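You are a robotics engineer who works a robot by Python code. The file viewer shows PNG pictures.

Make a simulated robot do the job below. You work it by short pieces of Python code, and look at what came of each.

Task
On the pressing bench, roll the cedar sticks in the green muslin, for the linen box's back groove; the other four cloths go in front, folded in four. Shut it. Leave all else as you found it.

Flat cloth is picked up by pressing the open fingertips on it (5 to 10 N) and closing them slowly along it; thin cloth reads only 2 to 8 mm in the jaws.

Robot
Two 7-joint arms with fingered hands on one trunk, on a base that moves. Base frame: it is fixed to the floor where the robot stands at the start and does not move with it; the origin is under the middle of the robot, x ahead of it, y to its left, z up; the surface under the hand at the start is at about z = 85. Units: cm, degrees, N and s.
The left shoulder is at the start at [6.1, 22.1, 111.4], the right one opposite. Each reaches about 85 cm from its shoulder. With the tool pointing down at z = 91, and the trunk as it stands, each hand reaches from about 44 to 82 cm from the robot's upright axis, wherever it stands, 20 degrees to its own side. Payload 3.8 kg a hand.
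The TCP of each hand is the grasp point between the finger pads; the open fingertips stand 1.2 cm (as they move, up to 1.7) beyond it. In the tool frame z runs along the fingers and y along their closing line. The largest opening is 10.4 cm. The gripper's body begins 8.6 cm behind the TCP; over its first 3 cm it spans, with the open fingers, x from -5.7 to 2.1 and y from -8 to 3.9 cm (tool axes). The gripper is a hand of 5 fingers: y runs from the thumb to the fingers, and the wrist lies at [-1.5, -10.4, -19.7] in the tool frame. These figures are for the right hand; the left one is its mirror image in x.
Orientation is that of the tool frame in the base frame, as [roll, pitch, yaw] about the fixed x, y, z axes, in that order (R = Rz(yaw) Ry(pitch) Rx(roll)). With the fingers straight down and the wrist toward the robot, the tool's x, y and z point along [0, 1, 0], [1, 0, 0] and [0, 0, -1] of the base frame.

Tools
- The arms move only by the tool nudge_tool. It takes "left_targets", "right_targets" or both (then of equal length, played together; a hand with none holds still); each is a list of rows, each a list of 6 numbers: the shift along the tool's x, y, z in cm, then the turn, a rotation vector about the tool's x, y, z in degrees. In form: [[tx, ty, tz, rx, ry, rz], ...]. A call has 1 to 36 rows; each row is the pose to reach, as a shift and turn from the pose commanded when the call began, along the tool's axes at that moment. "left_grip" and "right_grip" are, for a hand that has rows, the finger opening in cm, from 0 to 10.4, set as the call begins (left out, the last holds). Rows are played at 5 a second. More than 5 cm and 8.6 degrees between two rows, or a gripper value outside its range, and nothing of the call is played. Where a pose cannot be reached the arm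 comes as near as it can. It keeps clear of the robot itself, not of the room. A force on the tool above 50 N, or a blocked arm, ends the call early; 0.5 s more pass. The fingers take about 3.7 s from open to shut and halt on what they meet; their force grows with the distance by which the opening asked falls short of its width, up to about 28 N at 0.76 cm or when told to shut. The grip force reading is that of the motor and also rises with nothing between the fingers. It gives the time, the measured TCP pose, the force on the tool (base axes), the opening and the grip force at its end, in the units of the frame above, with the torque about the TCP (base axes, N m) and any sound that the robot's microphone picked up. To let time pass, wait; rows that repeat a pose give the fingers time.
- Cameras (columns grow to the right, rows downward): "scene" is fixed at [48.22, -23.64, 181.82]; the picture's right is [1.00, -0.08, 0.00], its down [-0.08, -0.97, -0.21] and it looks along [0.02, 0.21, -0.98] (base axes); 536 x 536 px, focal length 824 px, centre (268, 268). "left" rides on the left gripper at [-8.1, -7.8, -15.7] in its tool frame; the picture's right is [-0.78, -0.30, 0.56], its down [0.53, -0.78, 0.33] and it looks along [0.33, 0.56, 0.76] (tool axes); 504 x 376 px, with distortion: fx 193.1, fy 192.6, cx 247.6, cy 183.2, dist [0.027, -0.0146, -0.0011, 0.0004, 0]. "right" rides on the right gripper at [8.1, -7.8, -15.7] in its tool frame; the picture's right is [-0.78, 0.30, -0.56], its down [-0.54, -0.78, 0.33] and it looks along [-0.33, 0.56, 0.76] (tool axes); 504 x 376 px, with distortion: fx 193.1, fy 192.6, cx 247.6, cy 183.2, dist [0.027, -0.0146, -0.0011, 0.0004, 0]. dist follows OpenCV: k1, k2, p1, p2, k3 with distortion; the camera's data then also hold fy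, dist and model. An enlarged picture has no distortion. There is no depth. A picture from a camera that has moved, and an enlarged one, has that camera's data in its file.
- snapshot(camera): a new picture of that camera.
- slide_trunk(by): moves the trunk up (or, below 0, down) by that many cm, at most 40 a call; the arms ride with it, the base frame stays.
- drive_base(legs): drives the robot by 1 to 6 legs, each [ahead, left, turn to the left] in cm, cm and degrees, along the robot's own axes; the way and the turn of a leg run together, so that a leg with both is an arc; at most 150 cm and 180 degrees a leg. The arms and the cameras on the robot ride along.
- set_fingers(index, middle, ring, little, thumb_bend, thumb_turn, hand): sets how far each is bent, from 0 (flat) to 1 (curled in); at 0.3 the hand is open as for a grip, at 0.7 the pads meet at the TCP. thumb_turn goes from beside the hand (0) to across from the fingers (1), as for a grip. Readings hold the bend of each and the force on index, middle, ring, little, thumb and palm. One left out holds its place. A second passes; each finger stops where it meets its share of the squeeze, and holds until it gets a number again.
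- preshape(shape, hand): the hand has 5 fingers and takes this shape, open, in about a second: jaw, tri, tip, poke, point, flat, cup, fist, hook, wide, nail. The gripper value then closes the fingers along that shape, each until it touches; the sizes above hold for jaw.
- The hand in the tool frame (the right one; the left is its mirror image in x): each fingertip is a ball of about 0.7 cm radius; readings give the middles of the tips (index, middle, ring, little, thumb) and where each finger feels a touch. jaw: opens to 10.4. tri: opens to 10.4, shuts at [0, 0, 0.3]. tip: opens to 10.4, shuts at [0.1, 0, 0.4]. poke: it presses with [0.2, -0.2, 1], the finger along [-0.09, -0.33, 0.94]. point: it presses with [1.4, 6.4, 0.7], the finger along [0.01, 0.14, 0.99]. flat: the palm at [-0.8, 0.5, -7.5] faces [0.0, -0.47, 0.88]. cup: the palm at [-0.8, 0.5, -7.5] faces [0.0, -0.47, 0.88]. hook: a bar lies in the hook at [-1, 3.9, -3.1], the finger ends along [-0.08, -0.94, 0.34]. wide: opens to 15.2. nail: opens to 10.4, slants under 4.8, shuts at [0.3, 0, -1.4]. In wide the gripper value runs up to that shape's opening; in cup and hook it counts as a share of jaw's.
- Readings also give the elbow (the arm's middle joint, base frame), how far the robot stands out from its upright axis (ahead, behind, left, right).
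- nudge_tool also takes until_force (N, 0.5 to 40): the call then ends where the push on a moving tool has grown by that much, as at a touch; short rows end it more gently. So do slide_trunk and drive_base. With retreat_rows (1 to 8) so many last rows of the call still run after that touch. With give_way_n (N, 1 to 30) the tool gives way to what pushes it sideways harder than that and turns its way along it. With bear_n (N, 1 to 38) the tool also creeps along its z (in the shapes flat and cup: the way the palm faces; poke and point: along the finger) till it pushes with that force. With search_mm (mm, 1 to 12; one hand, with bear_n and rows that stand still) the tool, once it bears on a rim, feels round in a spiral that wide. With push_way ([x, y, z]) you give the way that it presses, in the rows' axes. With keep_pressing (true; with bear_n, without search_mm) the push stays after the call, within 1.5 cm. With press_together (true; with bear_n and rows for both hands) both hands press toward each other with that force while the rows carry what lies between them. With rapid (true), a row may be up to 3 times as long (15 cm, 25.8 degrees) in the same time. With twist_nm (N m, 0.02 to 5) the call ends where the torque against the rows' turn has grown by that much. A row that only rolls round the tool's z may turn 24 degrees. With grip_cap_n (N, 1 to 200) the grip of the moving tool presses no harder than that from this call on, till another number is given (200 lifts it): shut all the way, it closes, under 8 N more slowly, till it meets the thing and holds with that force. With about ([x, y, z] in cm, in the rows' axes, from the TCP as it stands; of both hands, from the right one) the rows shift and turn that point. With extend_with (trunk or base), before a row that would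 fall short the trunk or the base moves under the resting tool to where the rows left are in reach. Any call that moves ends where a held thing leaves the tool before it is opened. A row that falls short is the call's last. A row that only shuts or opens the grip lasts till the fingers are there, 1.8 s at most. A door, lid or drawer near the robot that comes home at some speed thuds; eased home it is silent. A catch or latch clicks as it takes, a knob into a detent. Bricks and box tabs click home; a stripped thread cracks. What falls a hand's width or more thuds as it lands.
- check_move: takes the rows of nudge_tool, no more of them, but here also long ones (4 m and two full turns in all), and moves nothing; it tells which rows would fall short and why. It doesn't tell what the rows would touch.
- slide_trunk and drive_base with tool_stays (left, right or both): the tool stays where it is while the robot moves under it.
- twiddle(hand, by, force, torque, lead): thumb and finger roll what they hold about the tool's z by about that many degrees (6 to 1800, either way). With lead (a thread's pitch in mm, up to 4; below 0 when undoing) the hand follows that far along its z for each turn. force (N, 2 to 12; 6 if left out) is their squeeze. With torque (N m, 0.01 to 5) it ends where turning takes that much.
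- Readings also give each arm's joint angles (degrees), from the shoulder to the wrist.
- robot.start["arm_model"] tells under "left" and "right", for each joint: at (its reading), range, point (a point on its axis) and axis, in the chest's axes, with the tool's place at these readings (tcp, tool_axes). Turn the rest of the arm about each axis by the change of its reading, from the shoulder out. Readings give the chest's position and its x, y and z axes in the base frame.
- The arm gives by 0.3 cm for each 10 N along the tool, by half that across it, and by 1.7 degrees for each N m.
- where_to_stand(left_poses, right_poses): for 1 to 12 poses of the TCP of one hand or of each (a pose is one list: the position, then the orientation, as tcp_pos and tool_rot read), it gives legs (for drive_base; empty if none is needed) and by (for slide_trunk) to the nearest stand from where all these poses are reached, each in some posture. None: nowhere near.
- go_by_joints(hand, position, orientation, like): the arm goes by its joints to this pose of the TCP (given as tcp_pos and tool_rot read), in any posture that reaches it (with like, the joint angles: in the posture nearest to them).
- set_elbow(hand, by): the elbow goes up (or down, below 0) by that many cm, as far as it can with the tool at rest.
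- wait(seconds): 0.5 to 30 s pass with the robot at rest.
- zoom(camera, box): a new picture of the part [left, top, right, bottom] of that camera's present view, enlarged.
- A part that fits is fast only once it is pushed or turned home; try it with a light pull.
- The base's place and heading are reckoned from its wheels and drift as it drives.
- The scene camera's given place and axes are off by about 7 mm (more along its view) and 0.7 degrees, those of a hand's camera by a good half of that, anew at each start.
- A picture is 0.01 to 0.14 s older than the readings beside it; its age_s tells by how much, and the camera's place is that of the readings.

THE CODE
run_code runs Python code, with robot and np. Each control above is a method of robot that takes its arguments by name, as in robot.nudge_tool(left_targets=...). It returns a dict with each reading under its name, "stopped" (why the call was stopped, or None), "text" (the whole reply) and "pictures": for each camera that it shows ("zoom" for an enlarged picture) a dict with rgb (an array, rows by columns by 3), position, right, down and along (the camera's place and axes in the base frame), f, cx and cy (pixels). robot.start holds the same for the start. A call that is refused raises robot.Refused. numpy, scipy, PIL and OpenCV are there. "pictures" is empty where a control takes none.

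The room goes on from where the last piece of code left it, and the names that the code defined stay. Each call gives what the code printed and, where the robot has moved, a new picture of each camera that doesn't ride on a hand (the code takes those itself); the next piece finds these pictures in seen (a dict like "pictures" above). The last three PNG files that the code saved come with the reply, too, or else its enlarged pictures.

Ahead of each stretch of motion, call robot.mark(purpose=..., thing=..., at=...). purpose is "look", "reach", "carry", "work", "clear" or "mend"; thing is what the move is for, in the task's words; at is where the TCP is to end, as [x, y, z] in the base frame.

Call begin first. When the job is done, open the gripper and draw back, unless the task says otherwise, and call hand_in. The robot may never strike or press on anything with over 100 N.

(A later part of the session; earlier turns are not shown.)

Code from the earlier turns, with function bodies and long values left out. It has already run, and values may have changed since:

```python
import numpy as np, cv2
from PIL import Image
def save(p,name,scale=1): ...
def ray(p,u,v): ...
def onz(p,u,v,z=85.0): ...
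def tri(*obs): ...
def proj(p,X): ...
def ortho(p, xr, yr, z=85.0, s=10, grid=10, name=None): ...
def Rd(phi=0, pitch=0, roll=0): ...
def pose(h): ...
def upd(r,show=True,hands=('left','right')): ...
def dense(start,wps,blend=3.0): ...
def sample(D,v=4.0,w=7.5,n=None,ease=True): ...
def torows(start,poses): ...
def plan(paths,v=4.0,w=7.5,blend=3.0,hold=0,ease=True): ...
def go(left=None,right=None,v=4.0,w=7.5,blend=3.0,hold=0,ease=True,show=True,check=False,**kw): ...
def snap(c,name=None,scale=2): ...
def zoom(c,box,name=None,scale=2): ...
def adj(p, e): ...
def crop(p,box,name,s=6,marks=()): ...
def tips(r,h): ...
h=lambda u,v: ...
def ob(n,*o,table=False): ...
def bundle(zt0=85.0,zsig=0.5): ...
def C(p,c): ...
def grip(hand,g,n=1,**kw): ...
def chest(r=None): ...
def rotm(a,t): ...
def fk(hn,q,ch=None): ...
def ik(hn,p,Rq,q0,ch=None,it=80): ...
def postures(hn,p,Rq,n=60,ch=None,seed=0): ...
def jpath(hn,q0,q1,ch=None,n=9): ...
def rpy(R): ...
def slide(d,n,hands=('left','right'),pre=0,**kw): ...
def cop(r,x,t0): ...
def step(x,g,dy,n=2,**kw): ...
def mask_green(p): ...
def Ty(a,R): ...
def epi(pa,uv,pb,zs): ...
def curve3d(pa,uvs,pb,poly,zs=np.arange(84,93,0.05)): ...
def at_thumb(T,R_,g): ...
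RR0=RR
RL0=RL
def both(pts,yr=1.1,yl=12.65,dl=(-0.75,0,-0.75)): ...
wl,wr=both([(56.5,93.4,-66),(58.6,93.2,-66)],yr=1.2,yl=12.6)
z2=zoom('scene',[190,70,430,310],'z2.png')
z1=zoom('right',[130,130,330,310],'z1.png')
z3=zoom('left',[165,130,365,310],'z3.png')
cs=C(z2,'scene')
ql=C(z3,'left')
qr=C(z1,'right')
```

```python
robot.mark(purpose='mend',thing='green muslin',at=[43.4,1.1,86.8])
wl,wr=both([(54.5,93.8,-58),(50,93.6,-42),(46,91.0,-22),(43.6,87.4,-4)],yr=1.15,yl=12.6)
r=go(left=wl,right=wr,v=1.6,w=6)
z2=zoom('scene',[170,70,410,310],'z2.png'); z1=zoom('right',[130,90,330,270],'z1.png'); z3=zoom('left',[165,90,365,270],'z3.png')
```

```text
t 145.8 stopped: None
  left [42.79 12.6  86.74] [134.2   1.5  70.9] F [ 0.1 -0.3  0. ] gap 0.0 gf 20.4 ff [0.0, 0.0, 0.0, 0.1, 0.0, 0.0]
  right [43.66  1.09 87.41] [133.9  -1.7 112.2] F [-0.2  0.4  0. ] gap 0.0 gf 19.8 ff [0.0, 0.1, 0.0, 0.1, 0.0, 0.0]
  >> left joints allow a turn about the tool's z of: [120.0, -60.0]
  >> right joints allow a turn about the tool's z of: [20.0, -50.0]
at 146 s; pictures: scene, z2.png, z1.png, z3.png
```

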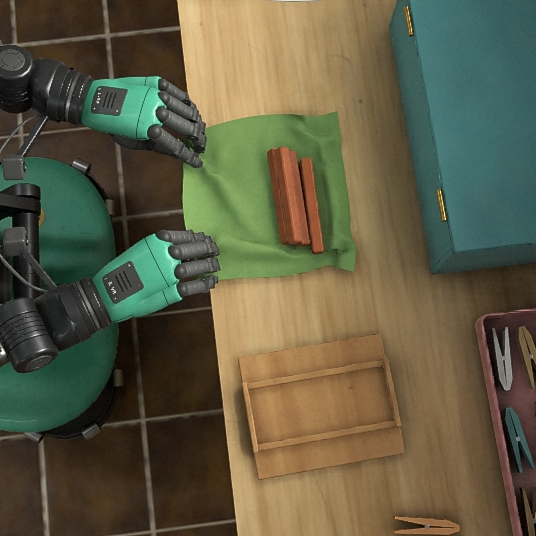

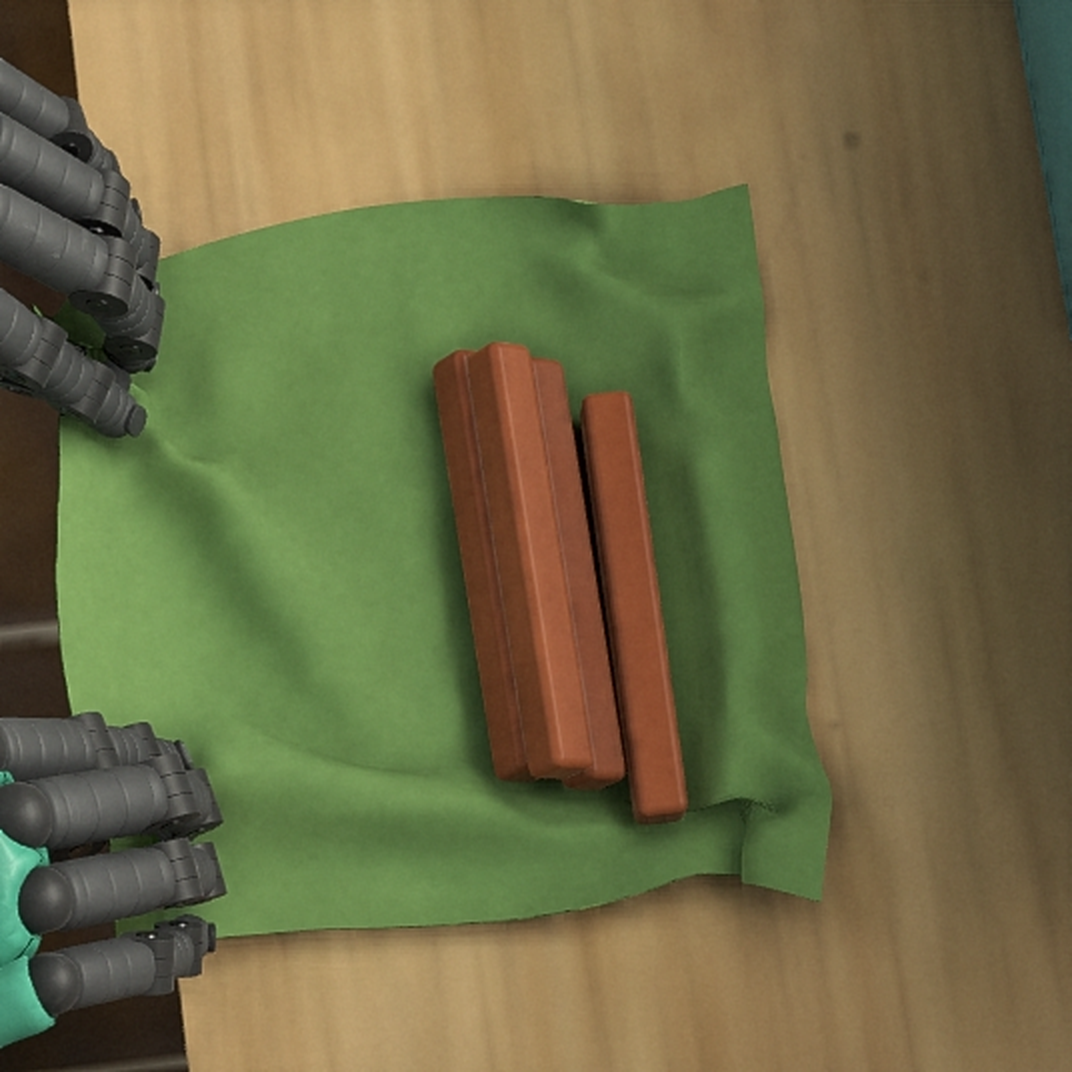

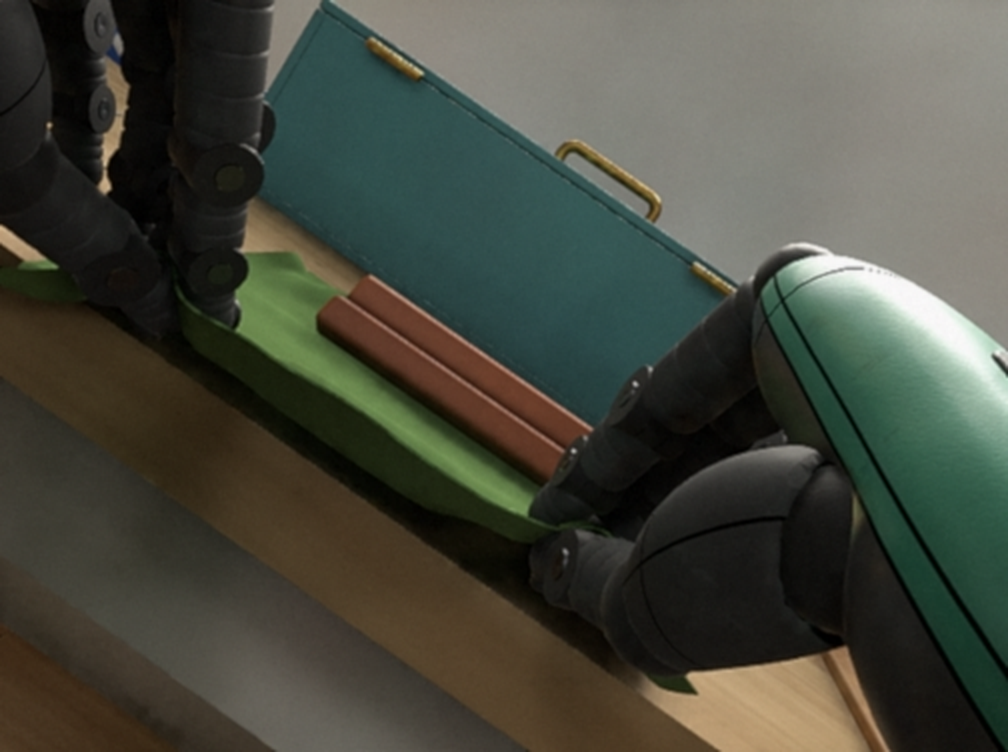

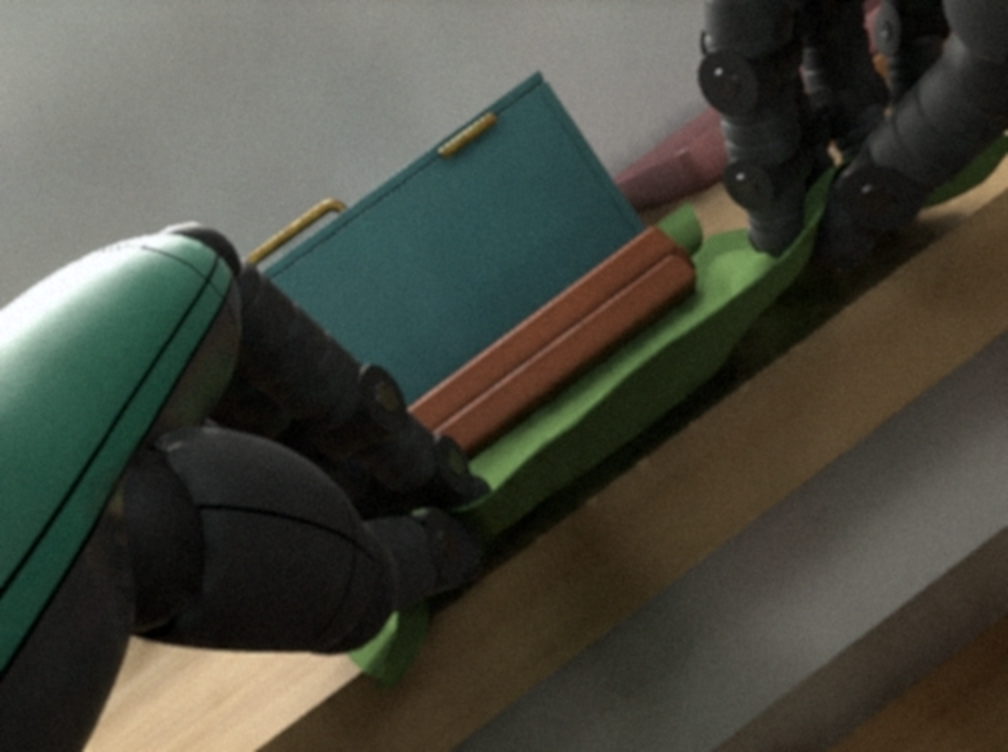

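```python
r=go(left=[([40.9,12.6,85.7],RL0)],right=[([42.2,1.1,86.2],RR0)],v=1.0)
r=go(left=[([38.2,13.4,86.6],RL0)],right=[([39.5,0.2,87.2],RR0)],v=0.6,left_grip=3.4,right_grip=3.4)
RR=Rd(84); RL=Rd(-80)
wl=[([41,15,93],Rd(-30,35)),([58.5,15.5,93],RL),([58.8,15.0,89],RL)]; wr=[([42,-1,93.5],Rd(33,35)),([59.2,-0.6,93],RR),([59.5,-0.2,89.6],RR)]
c=go(left=wl,right=wr,v=3,check=True)
z2=zoom('scene',[170,70,410,310],'z2.png')
```

```text
t 147.2 stopped: None
  left [40.9  12.59 85.7 ] [129.8  -0.1  71.1] F [ 0.5 -0.4  0.4] gap 0.0 gf 20.3 ff [0.0, 0.1, 0.0, 0.0, 0.0, 0.0]
  right [42.23  1.09 86.15] [130.2   0.3 111.8] F [-0.1  0.3  0.2] gap 0.0 gf 19.6 ff [0.1, 0.0, 0.1, 0.0, 0.0, 0.0]
  >> left joints allow a turn about the tool's z of: [130.0, -60.0]
  >> right joints allow a turn about the tool's z of: [20.0, -60.0]
t 148.9 stopped: None
  left [38.17 13.45 86.56] [129.9   0.   71.1] F [0.5 0.1 0.1] gap 3.42 gf 0.1 ff [0.0, 0.1, 0.0, 0.0, 0.1, 0.1]
  right [39.46  0.26 87.23] [130.   -0.1 112.3] F [-0.2  0.2 -0.1] gap 3.25 gf 0.1 ff [0.0, 0.0, 0.0, 0.0, 0.1, 0.0]
  >> left joints allow a turn about the tool's z of: [300.0, -50.0]
  >> right joints allow a turn about the tool's z of: [30.0, -60.0]
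13 rows: every row is in reach
left fingertips at the last pose, as now bent (base frame): [[58.7, 12.5, 88.6], [60.3, 12.8, 88.6], [62.0, 13.1, 89.0], [63.4, 13.0, 90.2], [58.4, 17.4, 88.7]]
right fingertips at the last pose, as now bent (base frame): [[59.2, 2.2, 89.3], [60.9, 2.1, 89.3], [62.4, 1.9, 89.7], [64.0, 1.8, 90.9], [59.2, -2.8, 89.4]]
at 149 s; pictures: scene, z2.png
```

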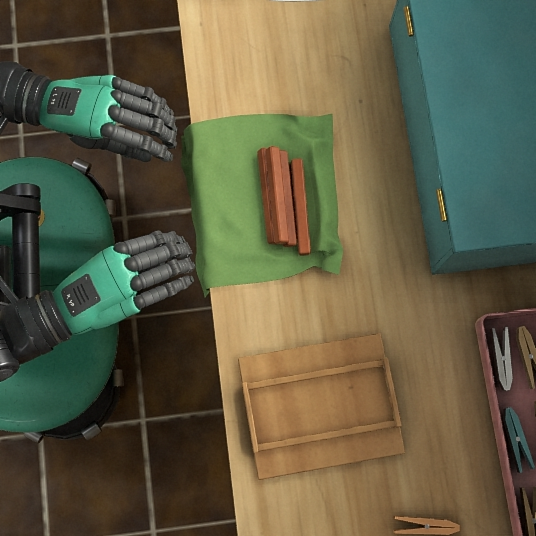

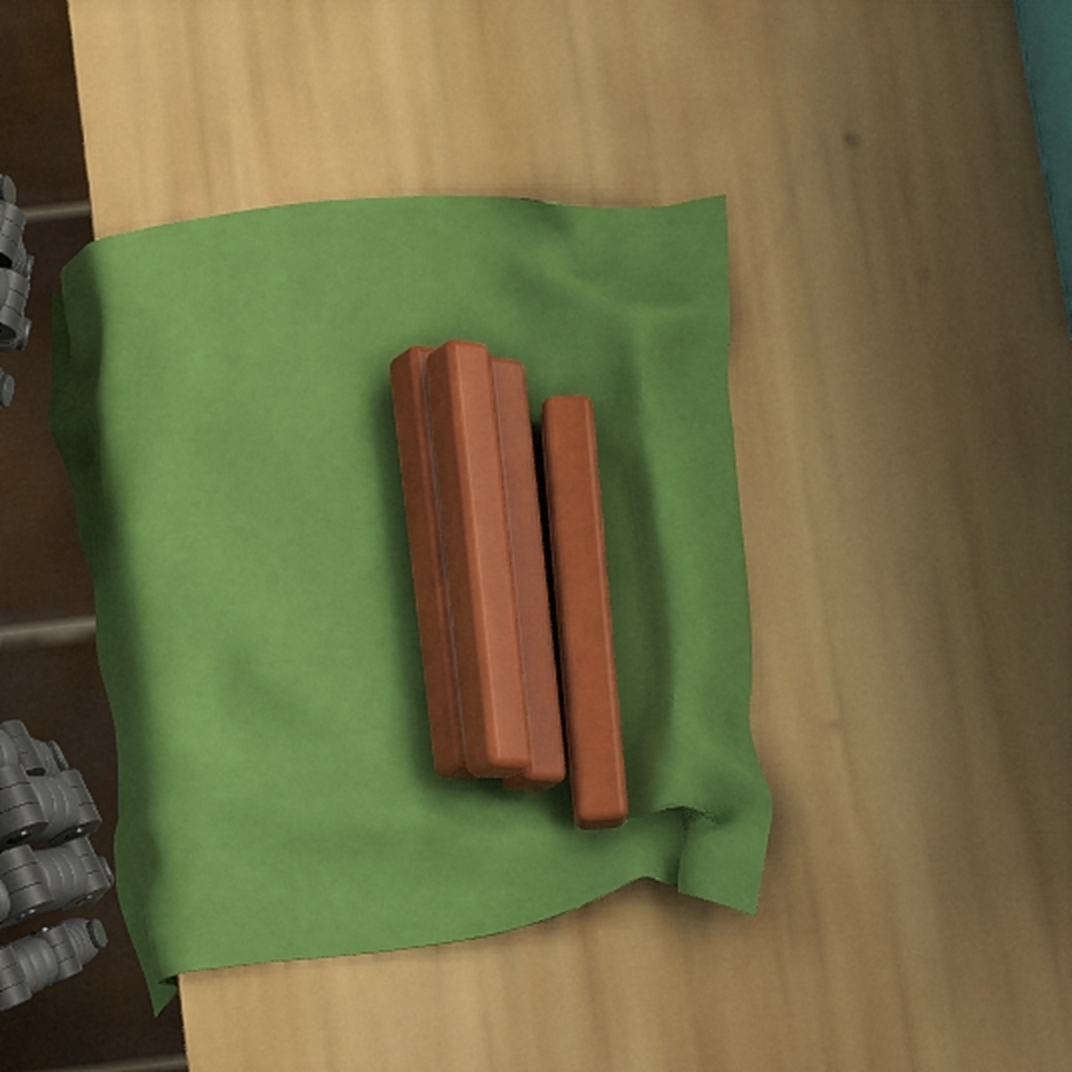

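```python
cs=C(z2,'scene')
print('far',[onz(cs,*h(*uv),85.3) for uv in [(725,195),(729,340),(738,480),(752,640),(752,740),(772,805),(755,914)]])
print('side',[onz(cs,*h(*uv),85.3) for uv in [(660,207),(690,893)]])
print('C',[onz(cs,*h(*uv),86.55) for uv in [(568,399),(602,820)]],'D near',[onz(cs,*h(*uv),86.0) for uv in [(391,368),(436,768)]],'B top',[onz(cs,*h(*uv),87.8) for uv in [(455,343),(490,765)]])
robot.mark(purpose='reach',thing='far edge of the green muslin',at=[59.2,0,86.6])
wl=[([41,15,93],Rd(-30,35)),([58.2,15.2,93],RL),([58.5,14.6,88.8],RL)]; wr=[([42,-1,93.5],Rd(33,35)),([59.0,-0.4,93],RR),([59.3,0.2,89.8],RR)]
r=go(left=wl,right=wr,v=3)
print(tips(r,'left'),tips(r,'right'),r['left_joint angles'],r['right_joint angles'])
z1=zoom('right',[130,110,330,290],'z1.png'); z3=zoom('left',[165,110,365,290],'z3.png')
a=ortho(C(z3,'left'),(50,66),(6,22),z=84.7,s=32,grid=2); b=ortho(C(z1,'right'),(50,66),(-8,8),z=85.3,s=32,grid=2); Image.fromarray(np.hstack([a,b])).save('o1.png')
```

```text
far [array([60.83, 17.29, 85.3 ]), array([60.52, 13.  , 85.3 ]), array([60.37,  8.92, 85.3 ]), array([60.31,  4.33, 85.3 ]), array([60.03,  1.53, 85.3 ]), array([60.39, -0.31, 85.3 ]), array([59.64, -3.26, 85.3 ])]
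side [array([58.98, 17.06, 85.3 ]), array([57.96, -2.56, 85.3 ])]
C [array([55.82, 11.15, 86.55]), array([55.69, -0.68, 86.55])] D near [array([51.1, 12.6, 86. ]), array([51.43,  1.22, 86.  ])] B top [array([52.82, 12.51, 87.8 ]), array([52.79,  0.73, 87.8 ])]
t 152.0 stopped: None
  left [58.54 14.52 88.8 ] [-179.8    0.2   10. ] F [0.4 0.1 0.2] gap 3.42 gf 0.1 ff [0.0, 0.1, 0.0, 0.0, 0.0, 0.0]
  right [59.28  0.13 89.84] [179.9   0.1 174. ] F [0.3 0.1 0.2] gap 3.25 gf 0.1 ff [0.0, 0.1, 0.1, 0.1, 0.0, 0.0]
  >> left joints allow a turn about the tool's z of: [30.0, -170.0]
  >> right joints allow a turn about the tool's z of: [190.0, -30.0]
[[58.4  12.02 88.42]
 [59.99 12.36 88.37]
 [61.64 12.61 88.88]
 [63.11 12.56 89.95]
 [58.13 16.95 88.56]] [[58.93  2.61 89.42]
 [60.61  2.45 89.41]
 [62.18  2.21 89.82]
 [63.88  2.27 91.04]
 [58.99 -2.36 89.69]] [74.4, 22.4, -71.0, 62.4, 95.2, -64.2, -49.6] [66.6, 26.2, -51.2, 60.6, 87.7, -78.4, -62.1]
at 152 s; pictures: scene, z1.png, z3.png, o1.png
```

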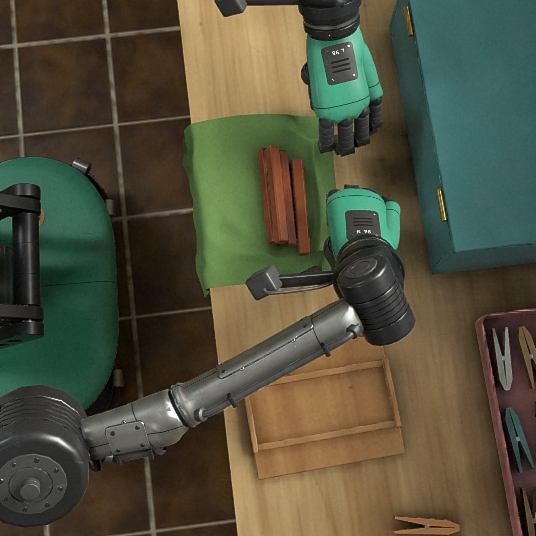

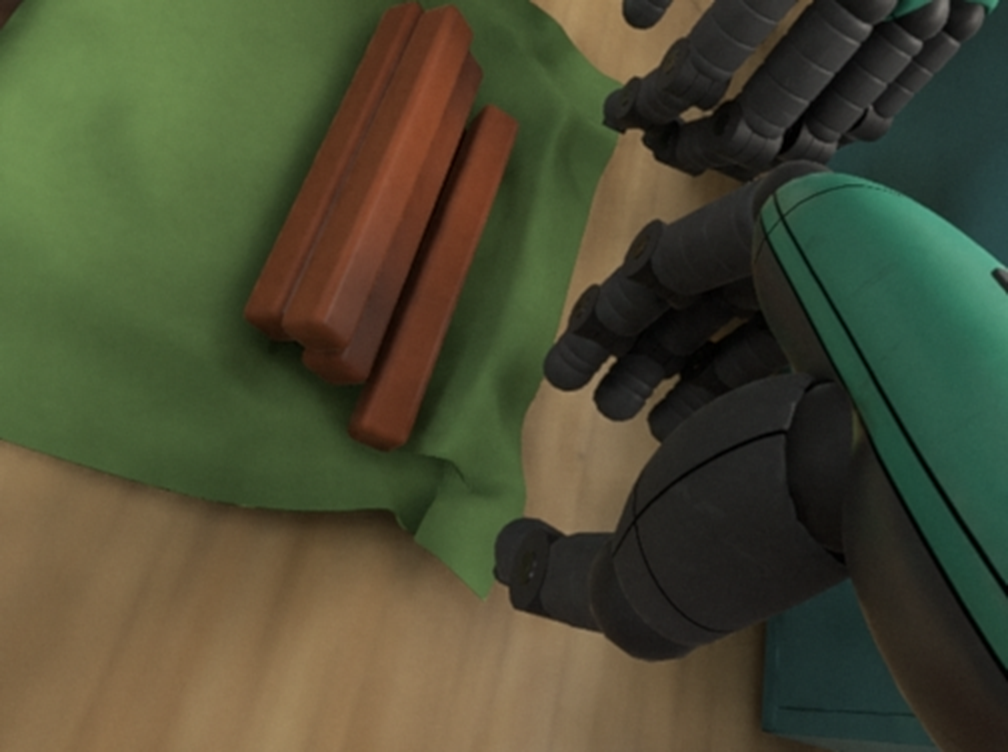

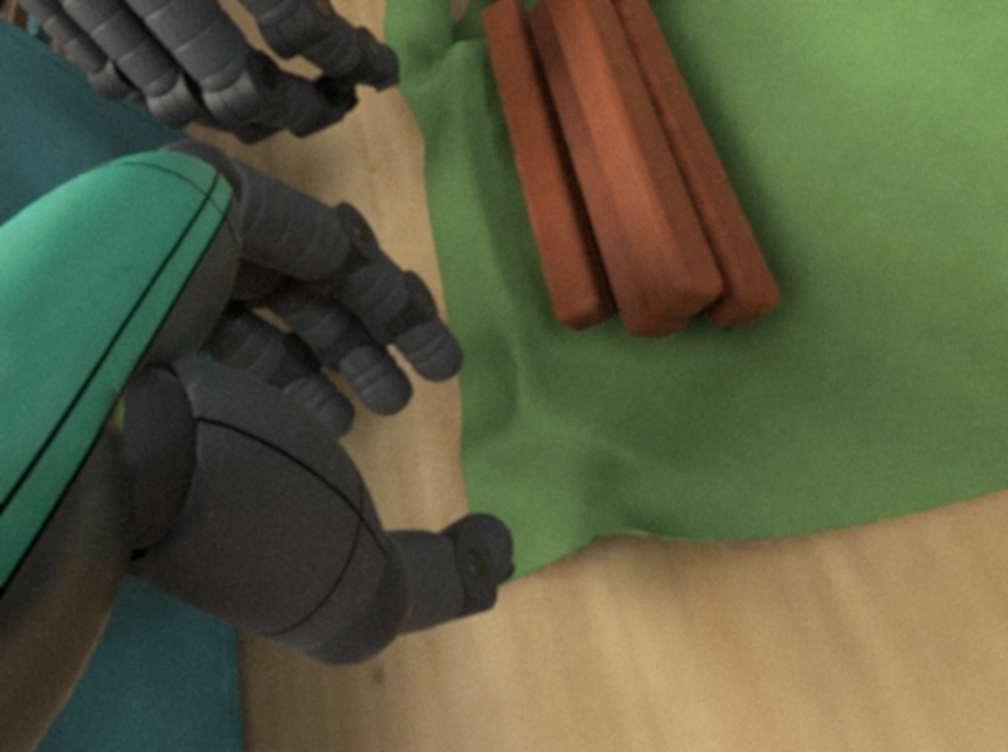

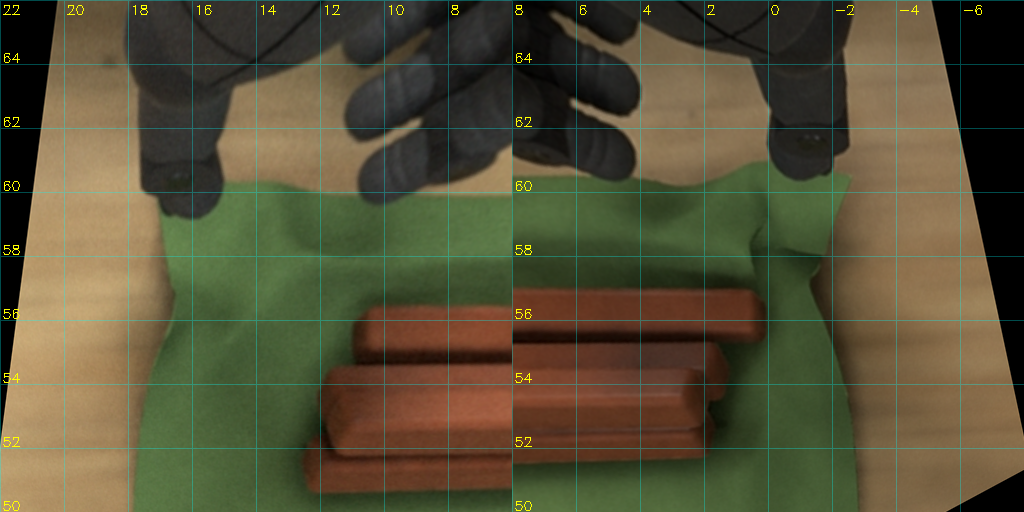

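```python
r=go(left=[([58.8,13.6,86.35],RL)],right=[([59.4,0.7,87.0],RR)],v=1.0)
r=slide([0,0,0],4,bear_n=6.5)
rows=[[0,1.3*(i+1)/7,0,0,0,0] for i in range(7)]+[[0,1.3,0,0,0,0]]*2
r=upd(robot.nudge_tool(left_targets=rows,right_targets=rows,left_grip=0,right_grip=0,grip_cap_n=7,bear_n=6.5))
print(r['left_fingertips'],r['right_fingertips'])
z2=zoom('scene',[190,70,430,310],'z2.png'); z1=zoom('right',[170,150,310,280],'z1.png'); z3=zoom('left',[185,150,325,280],'z3.png')
```

```text
t 153.4 stopped: None
  left [58.82 13.58 86.34] [-179.9   -0.2   10.1] F [ 0.5 -0.1  0.1] gap 3.42 gf 0.1 ff [0.0, 0.1, 0.0, 0.0, 0.0, 0.1]
  right [59.45  0.7  87.03] [179.9   0.1 173.9] F [-0.2  0.   0.2] gap 3.25 gf 0.0 ff [0.0, 0.1, 0.0, 0.1, 0.0, 0.1]
  >> left joints allow a turn about the tool's z of: [20.0, -160.0]
  >> right joints allow a turn about the tool's z of: [190.0, -20.0]
t 154.3 stopped: None
  left [58.8  13.6  86.01] [-180.    -0.4   10.1] F [0.3 0.6 7.8] gap 3.44 gf 0.1 ff [0.0, 0.1, 0.0, 0.0, 1.5, 0.1]
  right [59.38  0.73 86.56] [179.9   0.4 173.9] F [ 0.4 -0.6  5.4] gap 3.3 gf 0.1 ff [0.0, 0.0, 0.1, 0.0, 0.0, 0.0]
  >> left joints allow a turn about the tool's z of: [20.0, -160.0]
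  >> right joints allow a turn about the tool's z of: [180.0, -20.0]
   torque left [0.12, 0.09, -0.03] [None, None, None, None, [-0.33, -2.92, 1.22]]
   torque right [-0.12, 0.06, 0.03] None
t 156.6 stopped: None
  left [58.96 12.16 86.09] [179.9  -0.3  10.1] F [ 0.1 -1.8  6.8] gap 0.0 gf 6.9 ff [0.1, 0.0, 0.0, 0.0, 2.7, 0.0]
  right [59.58  1.98 86.55] [179.8   0.4 173.8] F [ 0.1 -1.1  5.6] gap 0.0 gf 6.6 ff [0.0, 0.1, 0.0, 0.0, 0.0, 0.0]
  >> left joints allow a turn about the tool's z of: [20.0, -160.0]
  >> right joints allow a turn about the tool's z of: [180.0, -20.0]
[[-0.59, 0.55, 0.51], [1.04, 0.11, 0.49], [2.78, 0.01, 0.04], [4.32, 0.27, -1.22], [0.02, -0.79, 0.4]] [[0.65, 1.01, 0.48], [-1.16, -0.3, 0.29], [-2.71, -0.06, 0.04], [-4.23, 0.15, -1.18], [0.04, -0.22, 0.4]]
at 157 s; pictures: scene, z2.png, z1.png, z3.png
```

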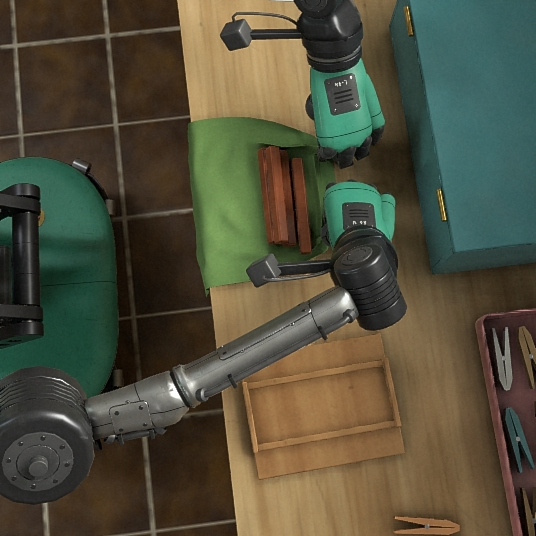

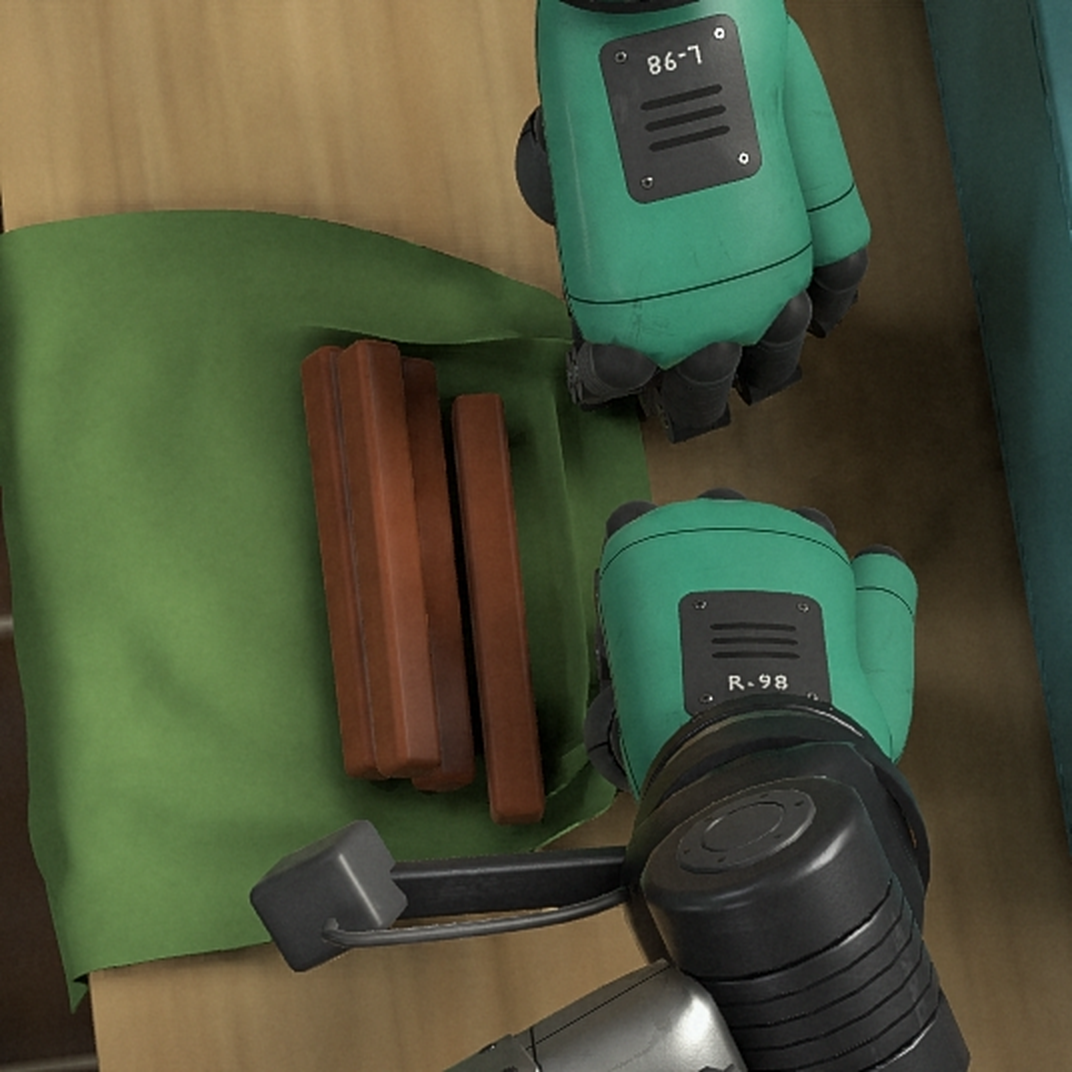

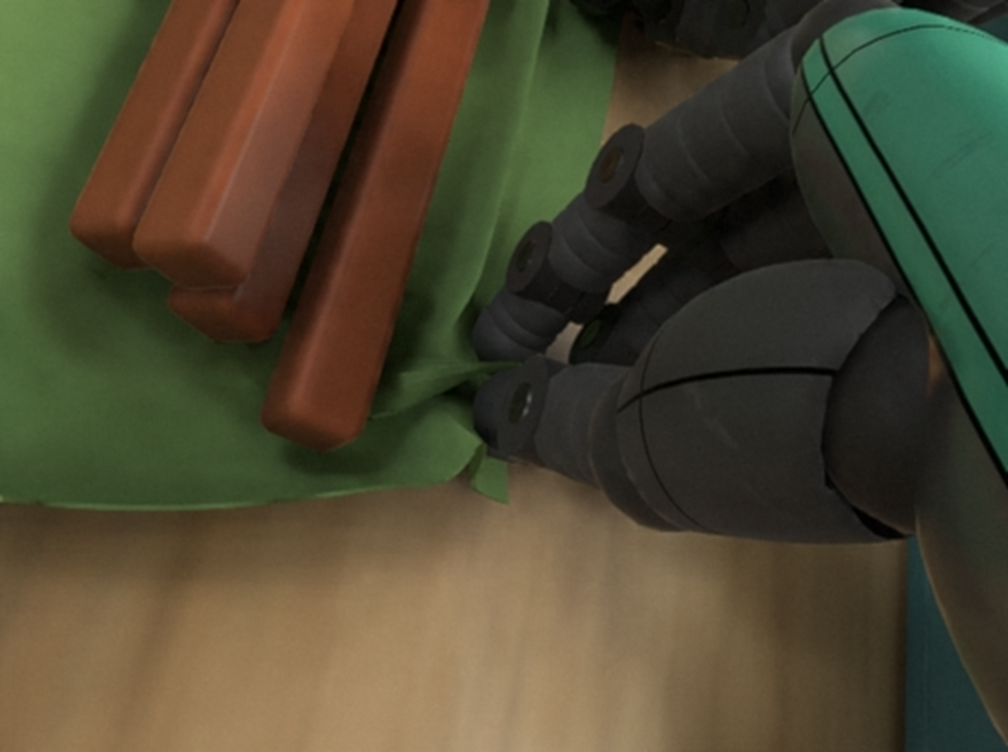

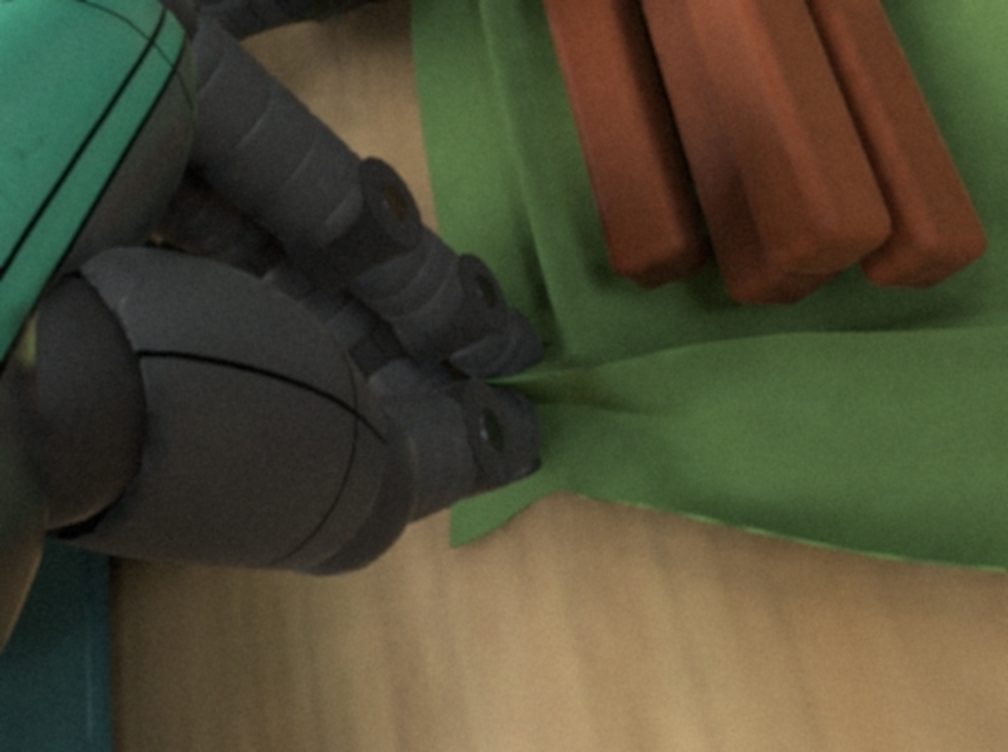

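```python
robot.mark(purpose='work',thing='green muslin, round the cedar sticks',at=[51.3,1.8,89.6])
def lat(pts,yr=1.9,yl=12.1):
    wr=[([x+0.1,yr,z],Ty(a,Rd(80,min(12,a)))) for x,z,a in pts]; wl=[([x-0.55,yl,z-0.6],Ty(a,Rd(-78,min(12,a)))) for x,z,a in pts]
    return wl,wr
wl,wr=lat([(59.0,88.0,6),(57.2,89.6,18),(55.4,90.7,30),(53.2,90.8,42)])
r=go(left=wl,right=wr,v=0.7,w=4,left_grip=0,right_grip=0,grip_cap_n=20)
z2=zoom('scene',[170,70,410,310],'z2.png'); z1=zoom('right',[130,110,330,290],'z1.png'); z3=zoom('left',[165,110,365,290],'z3.png')
```

```text
t 160.0 stopped: None
  left [52.74 12.28 89.8 ] [157.4 -40.4  15.9] F [ 0.7 -0.3  0. ] gap 0.0 gf 20.2 ff [0.1, 0.0, 0.1, 0.1, 0.0, 0.0]
  right [53.32  1.92 90.51] [159.6  40.8 167.2] F [-0.4  0.5 -0.1] gap 0.0 gf 20.2 ff [0.0, 0.0, 0.0, 0.1, 0.0, 0.0]
  >> left joints allow a turn about the tool's z of: [240.0, -60.0]
  >> right joints allow a turn about the tool's z of: [70.0, -230.0]
at 160 s; pictures: scene, z2.png, z1.png, z3.png
```

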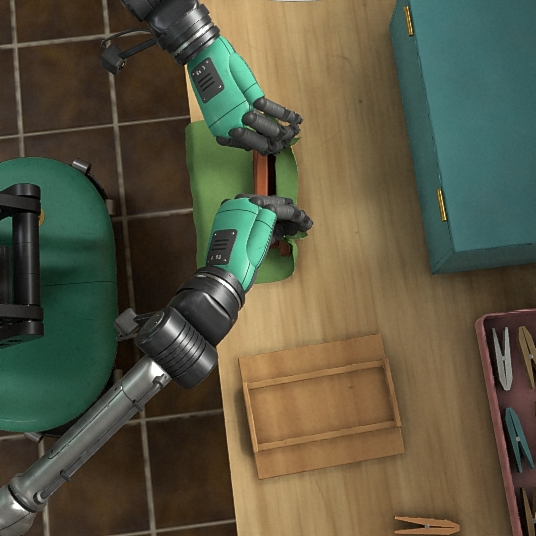

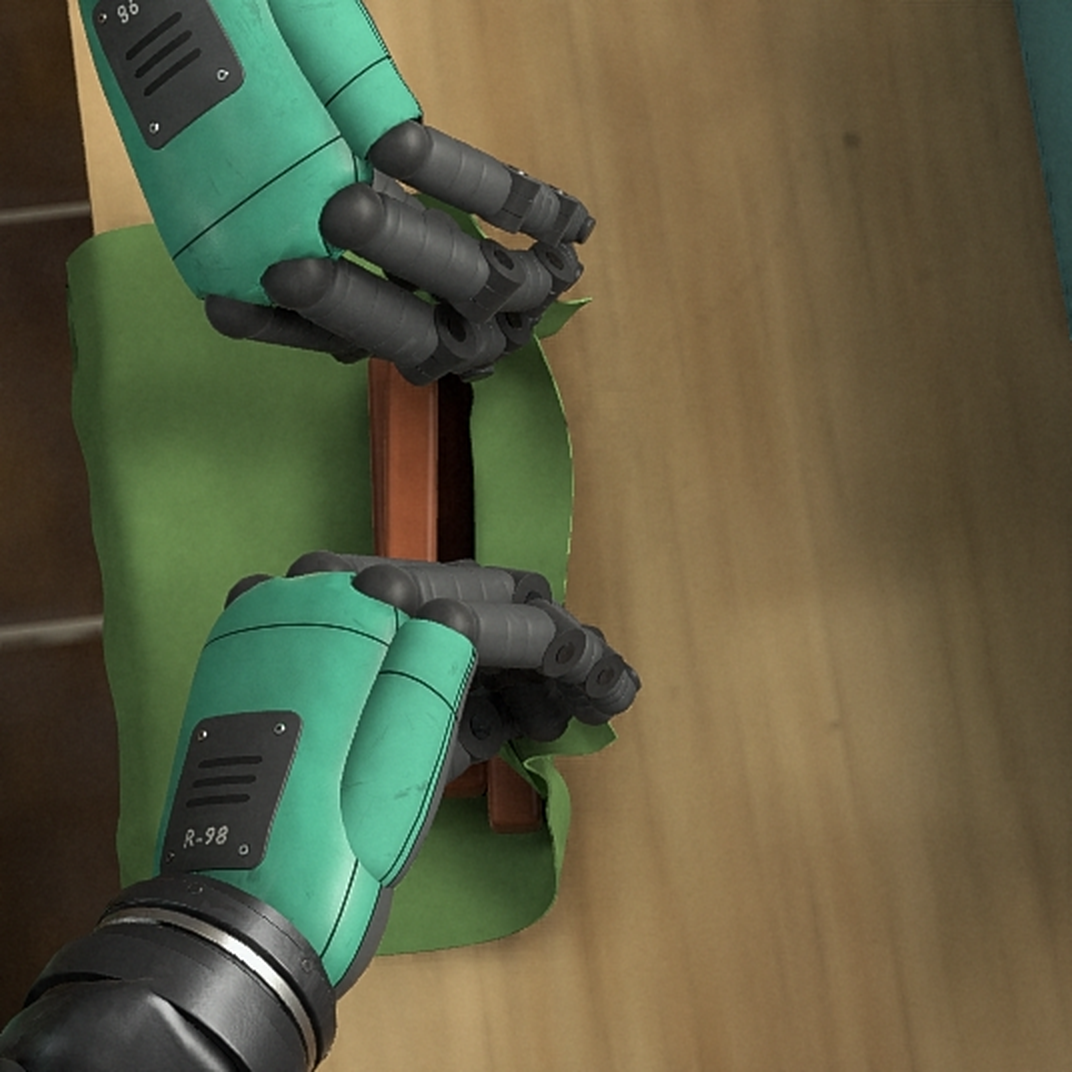

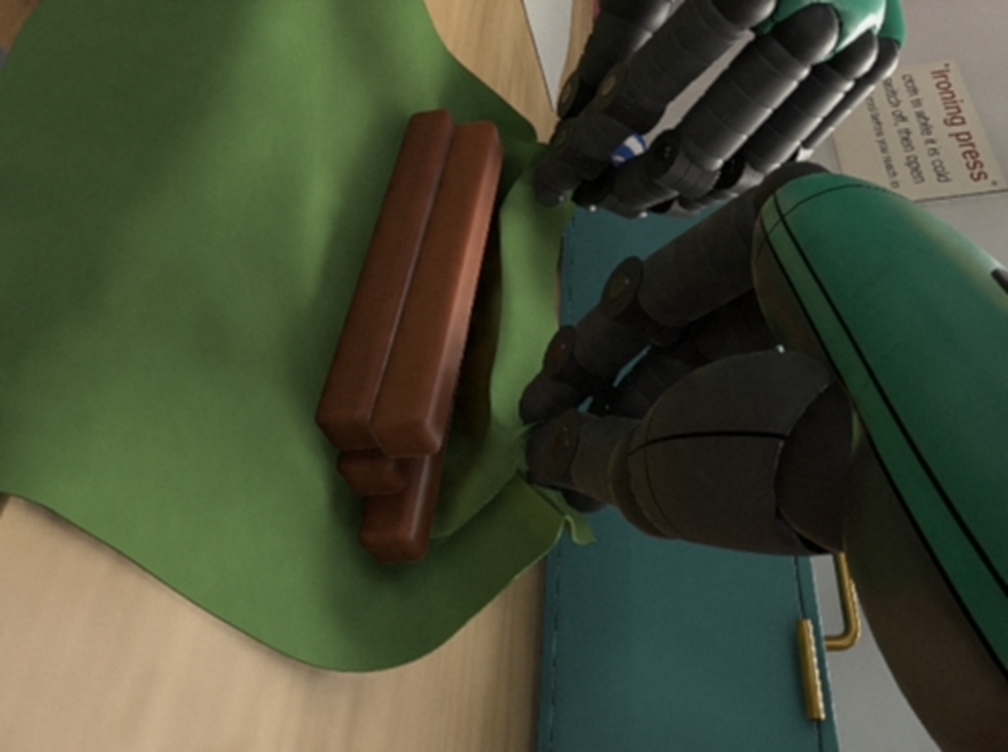

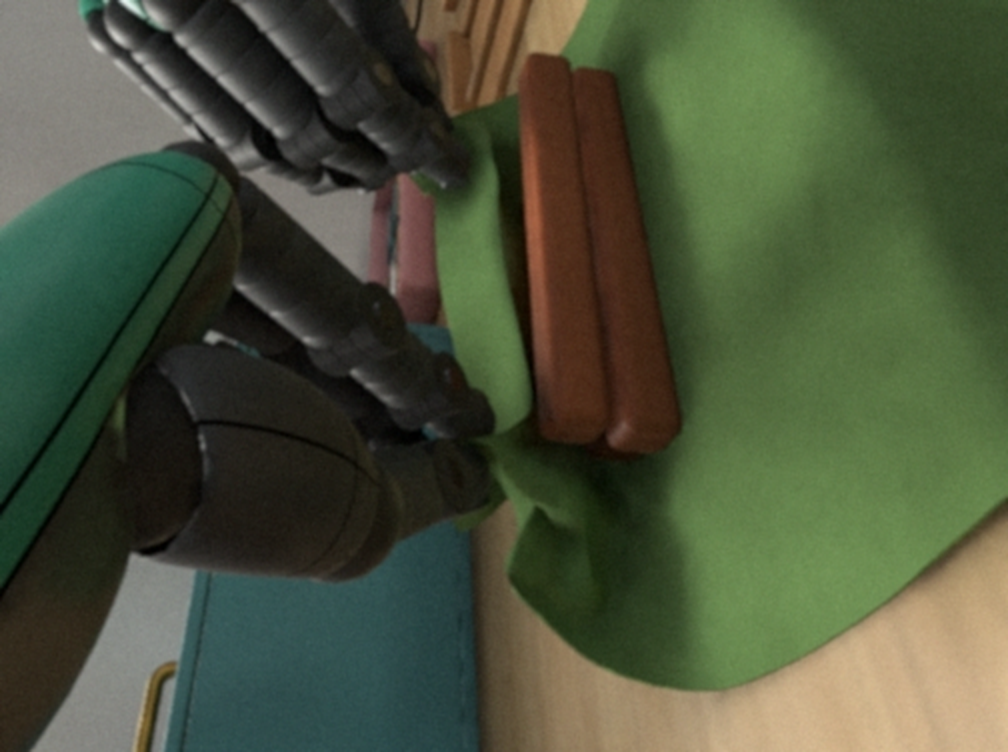

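```python
wl,wr=lat([(51.6,90.0,54),(50.4,88.9,66)],yr=1.7,yl=12.2)
r=go(left=wl,right=wr,v=0.6,w=4)
z2=zoom('scene',[170,70,410,310],'z2.png'); z1=zoom('right',[130,110,330,290],'z1.png'); z3=zoom('left',[165,110,365,290],'z3.png')
```

```text
t 162.2 stopped: None
  left [49.83 12.25 88.28] [142.9 -63.7  27.8] F [ 0.2 -0.4  0.2] gap 0.0 gf 15.3 ff [0.0, 0.1, 0.0, 0.0, 0.1, 0.0]
  right [50.48  1.7  88.87] [146.6  64.3 156.5] F [-0.1  0.2 -0.3] gap 0.0 gf 20.3 ff [0.0, 0.0, 0.1, 0.0, 0.0, 0.1]
  >> left joints allow a turn about the tool's z of: [240.0, -70.0]
  >> right joints allow a turn about the tool's z of: [70.0, -240.0]
  >> heard: thud
at 164 s; pictures: scene, z2.png, z1.png, z3.png
```

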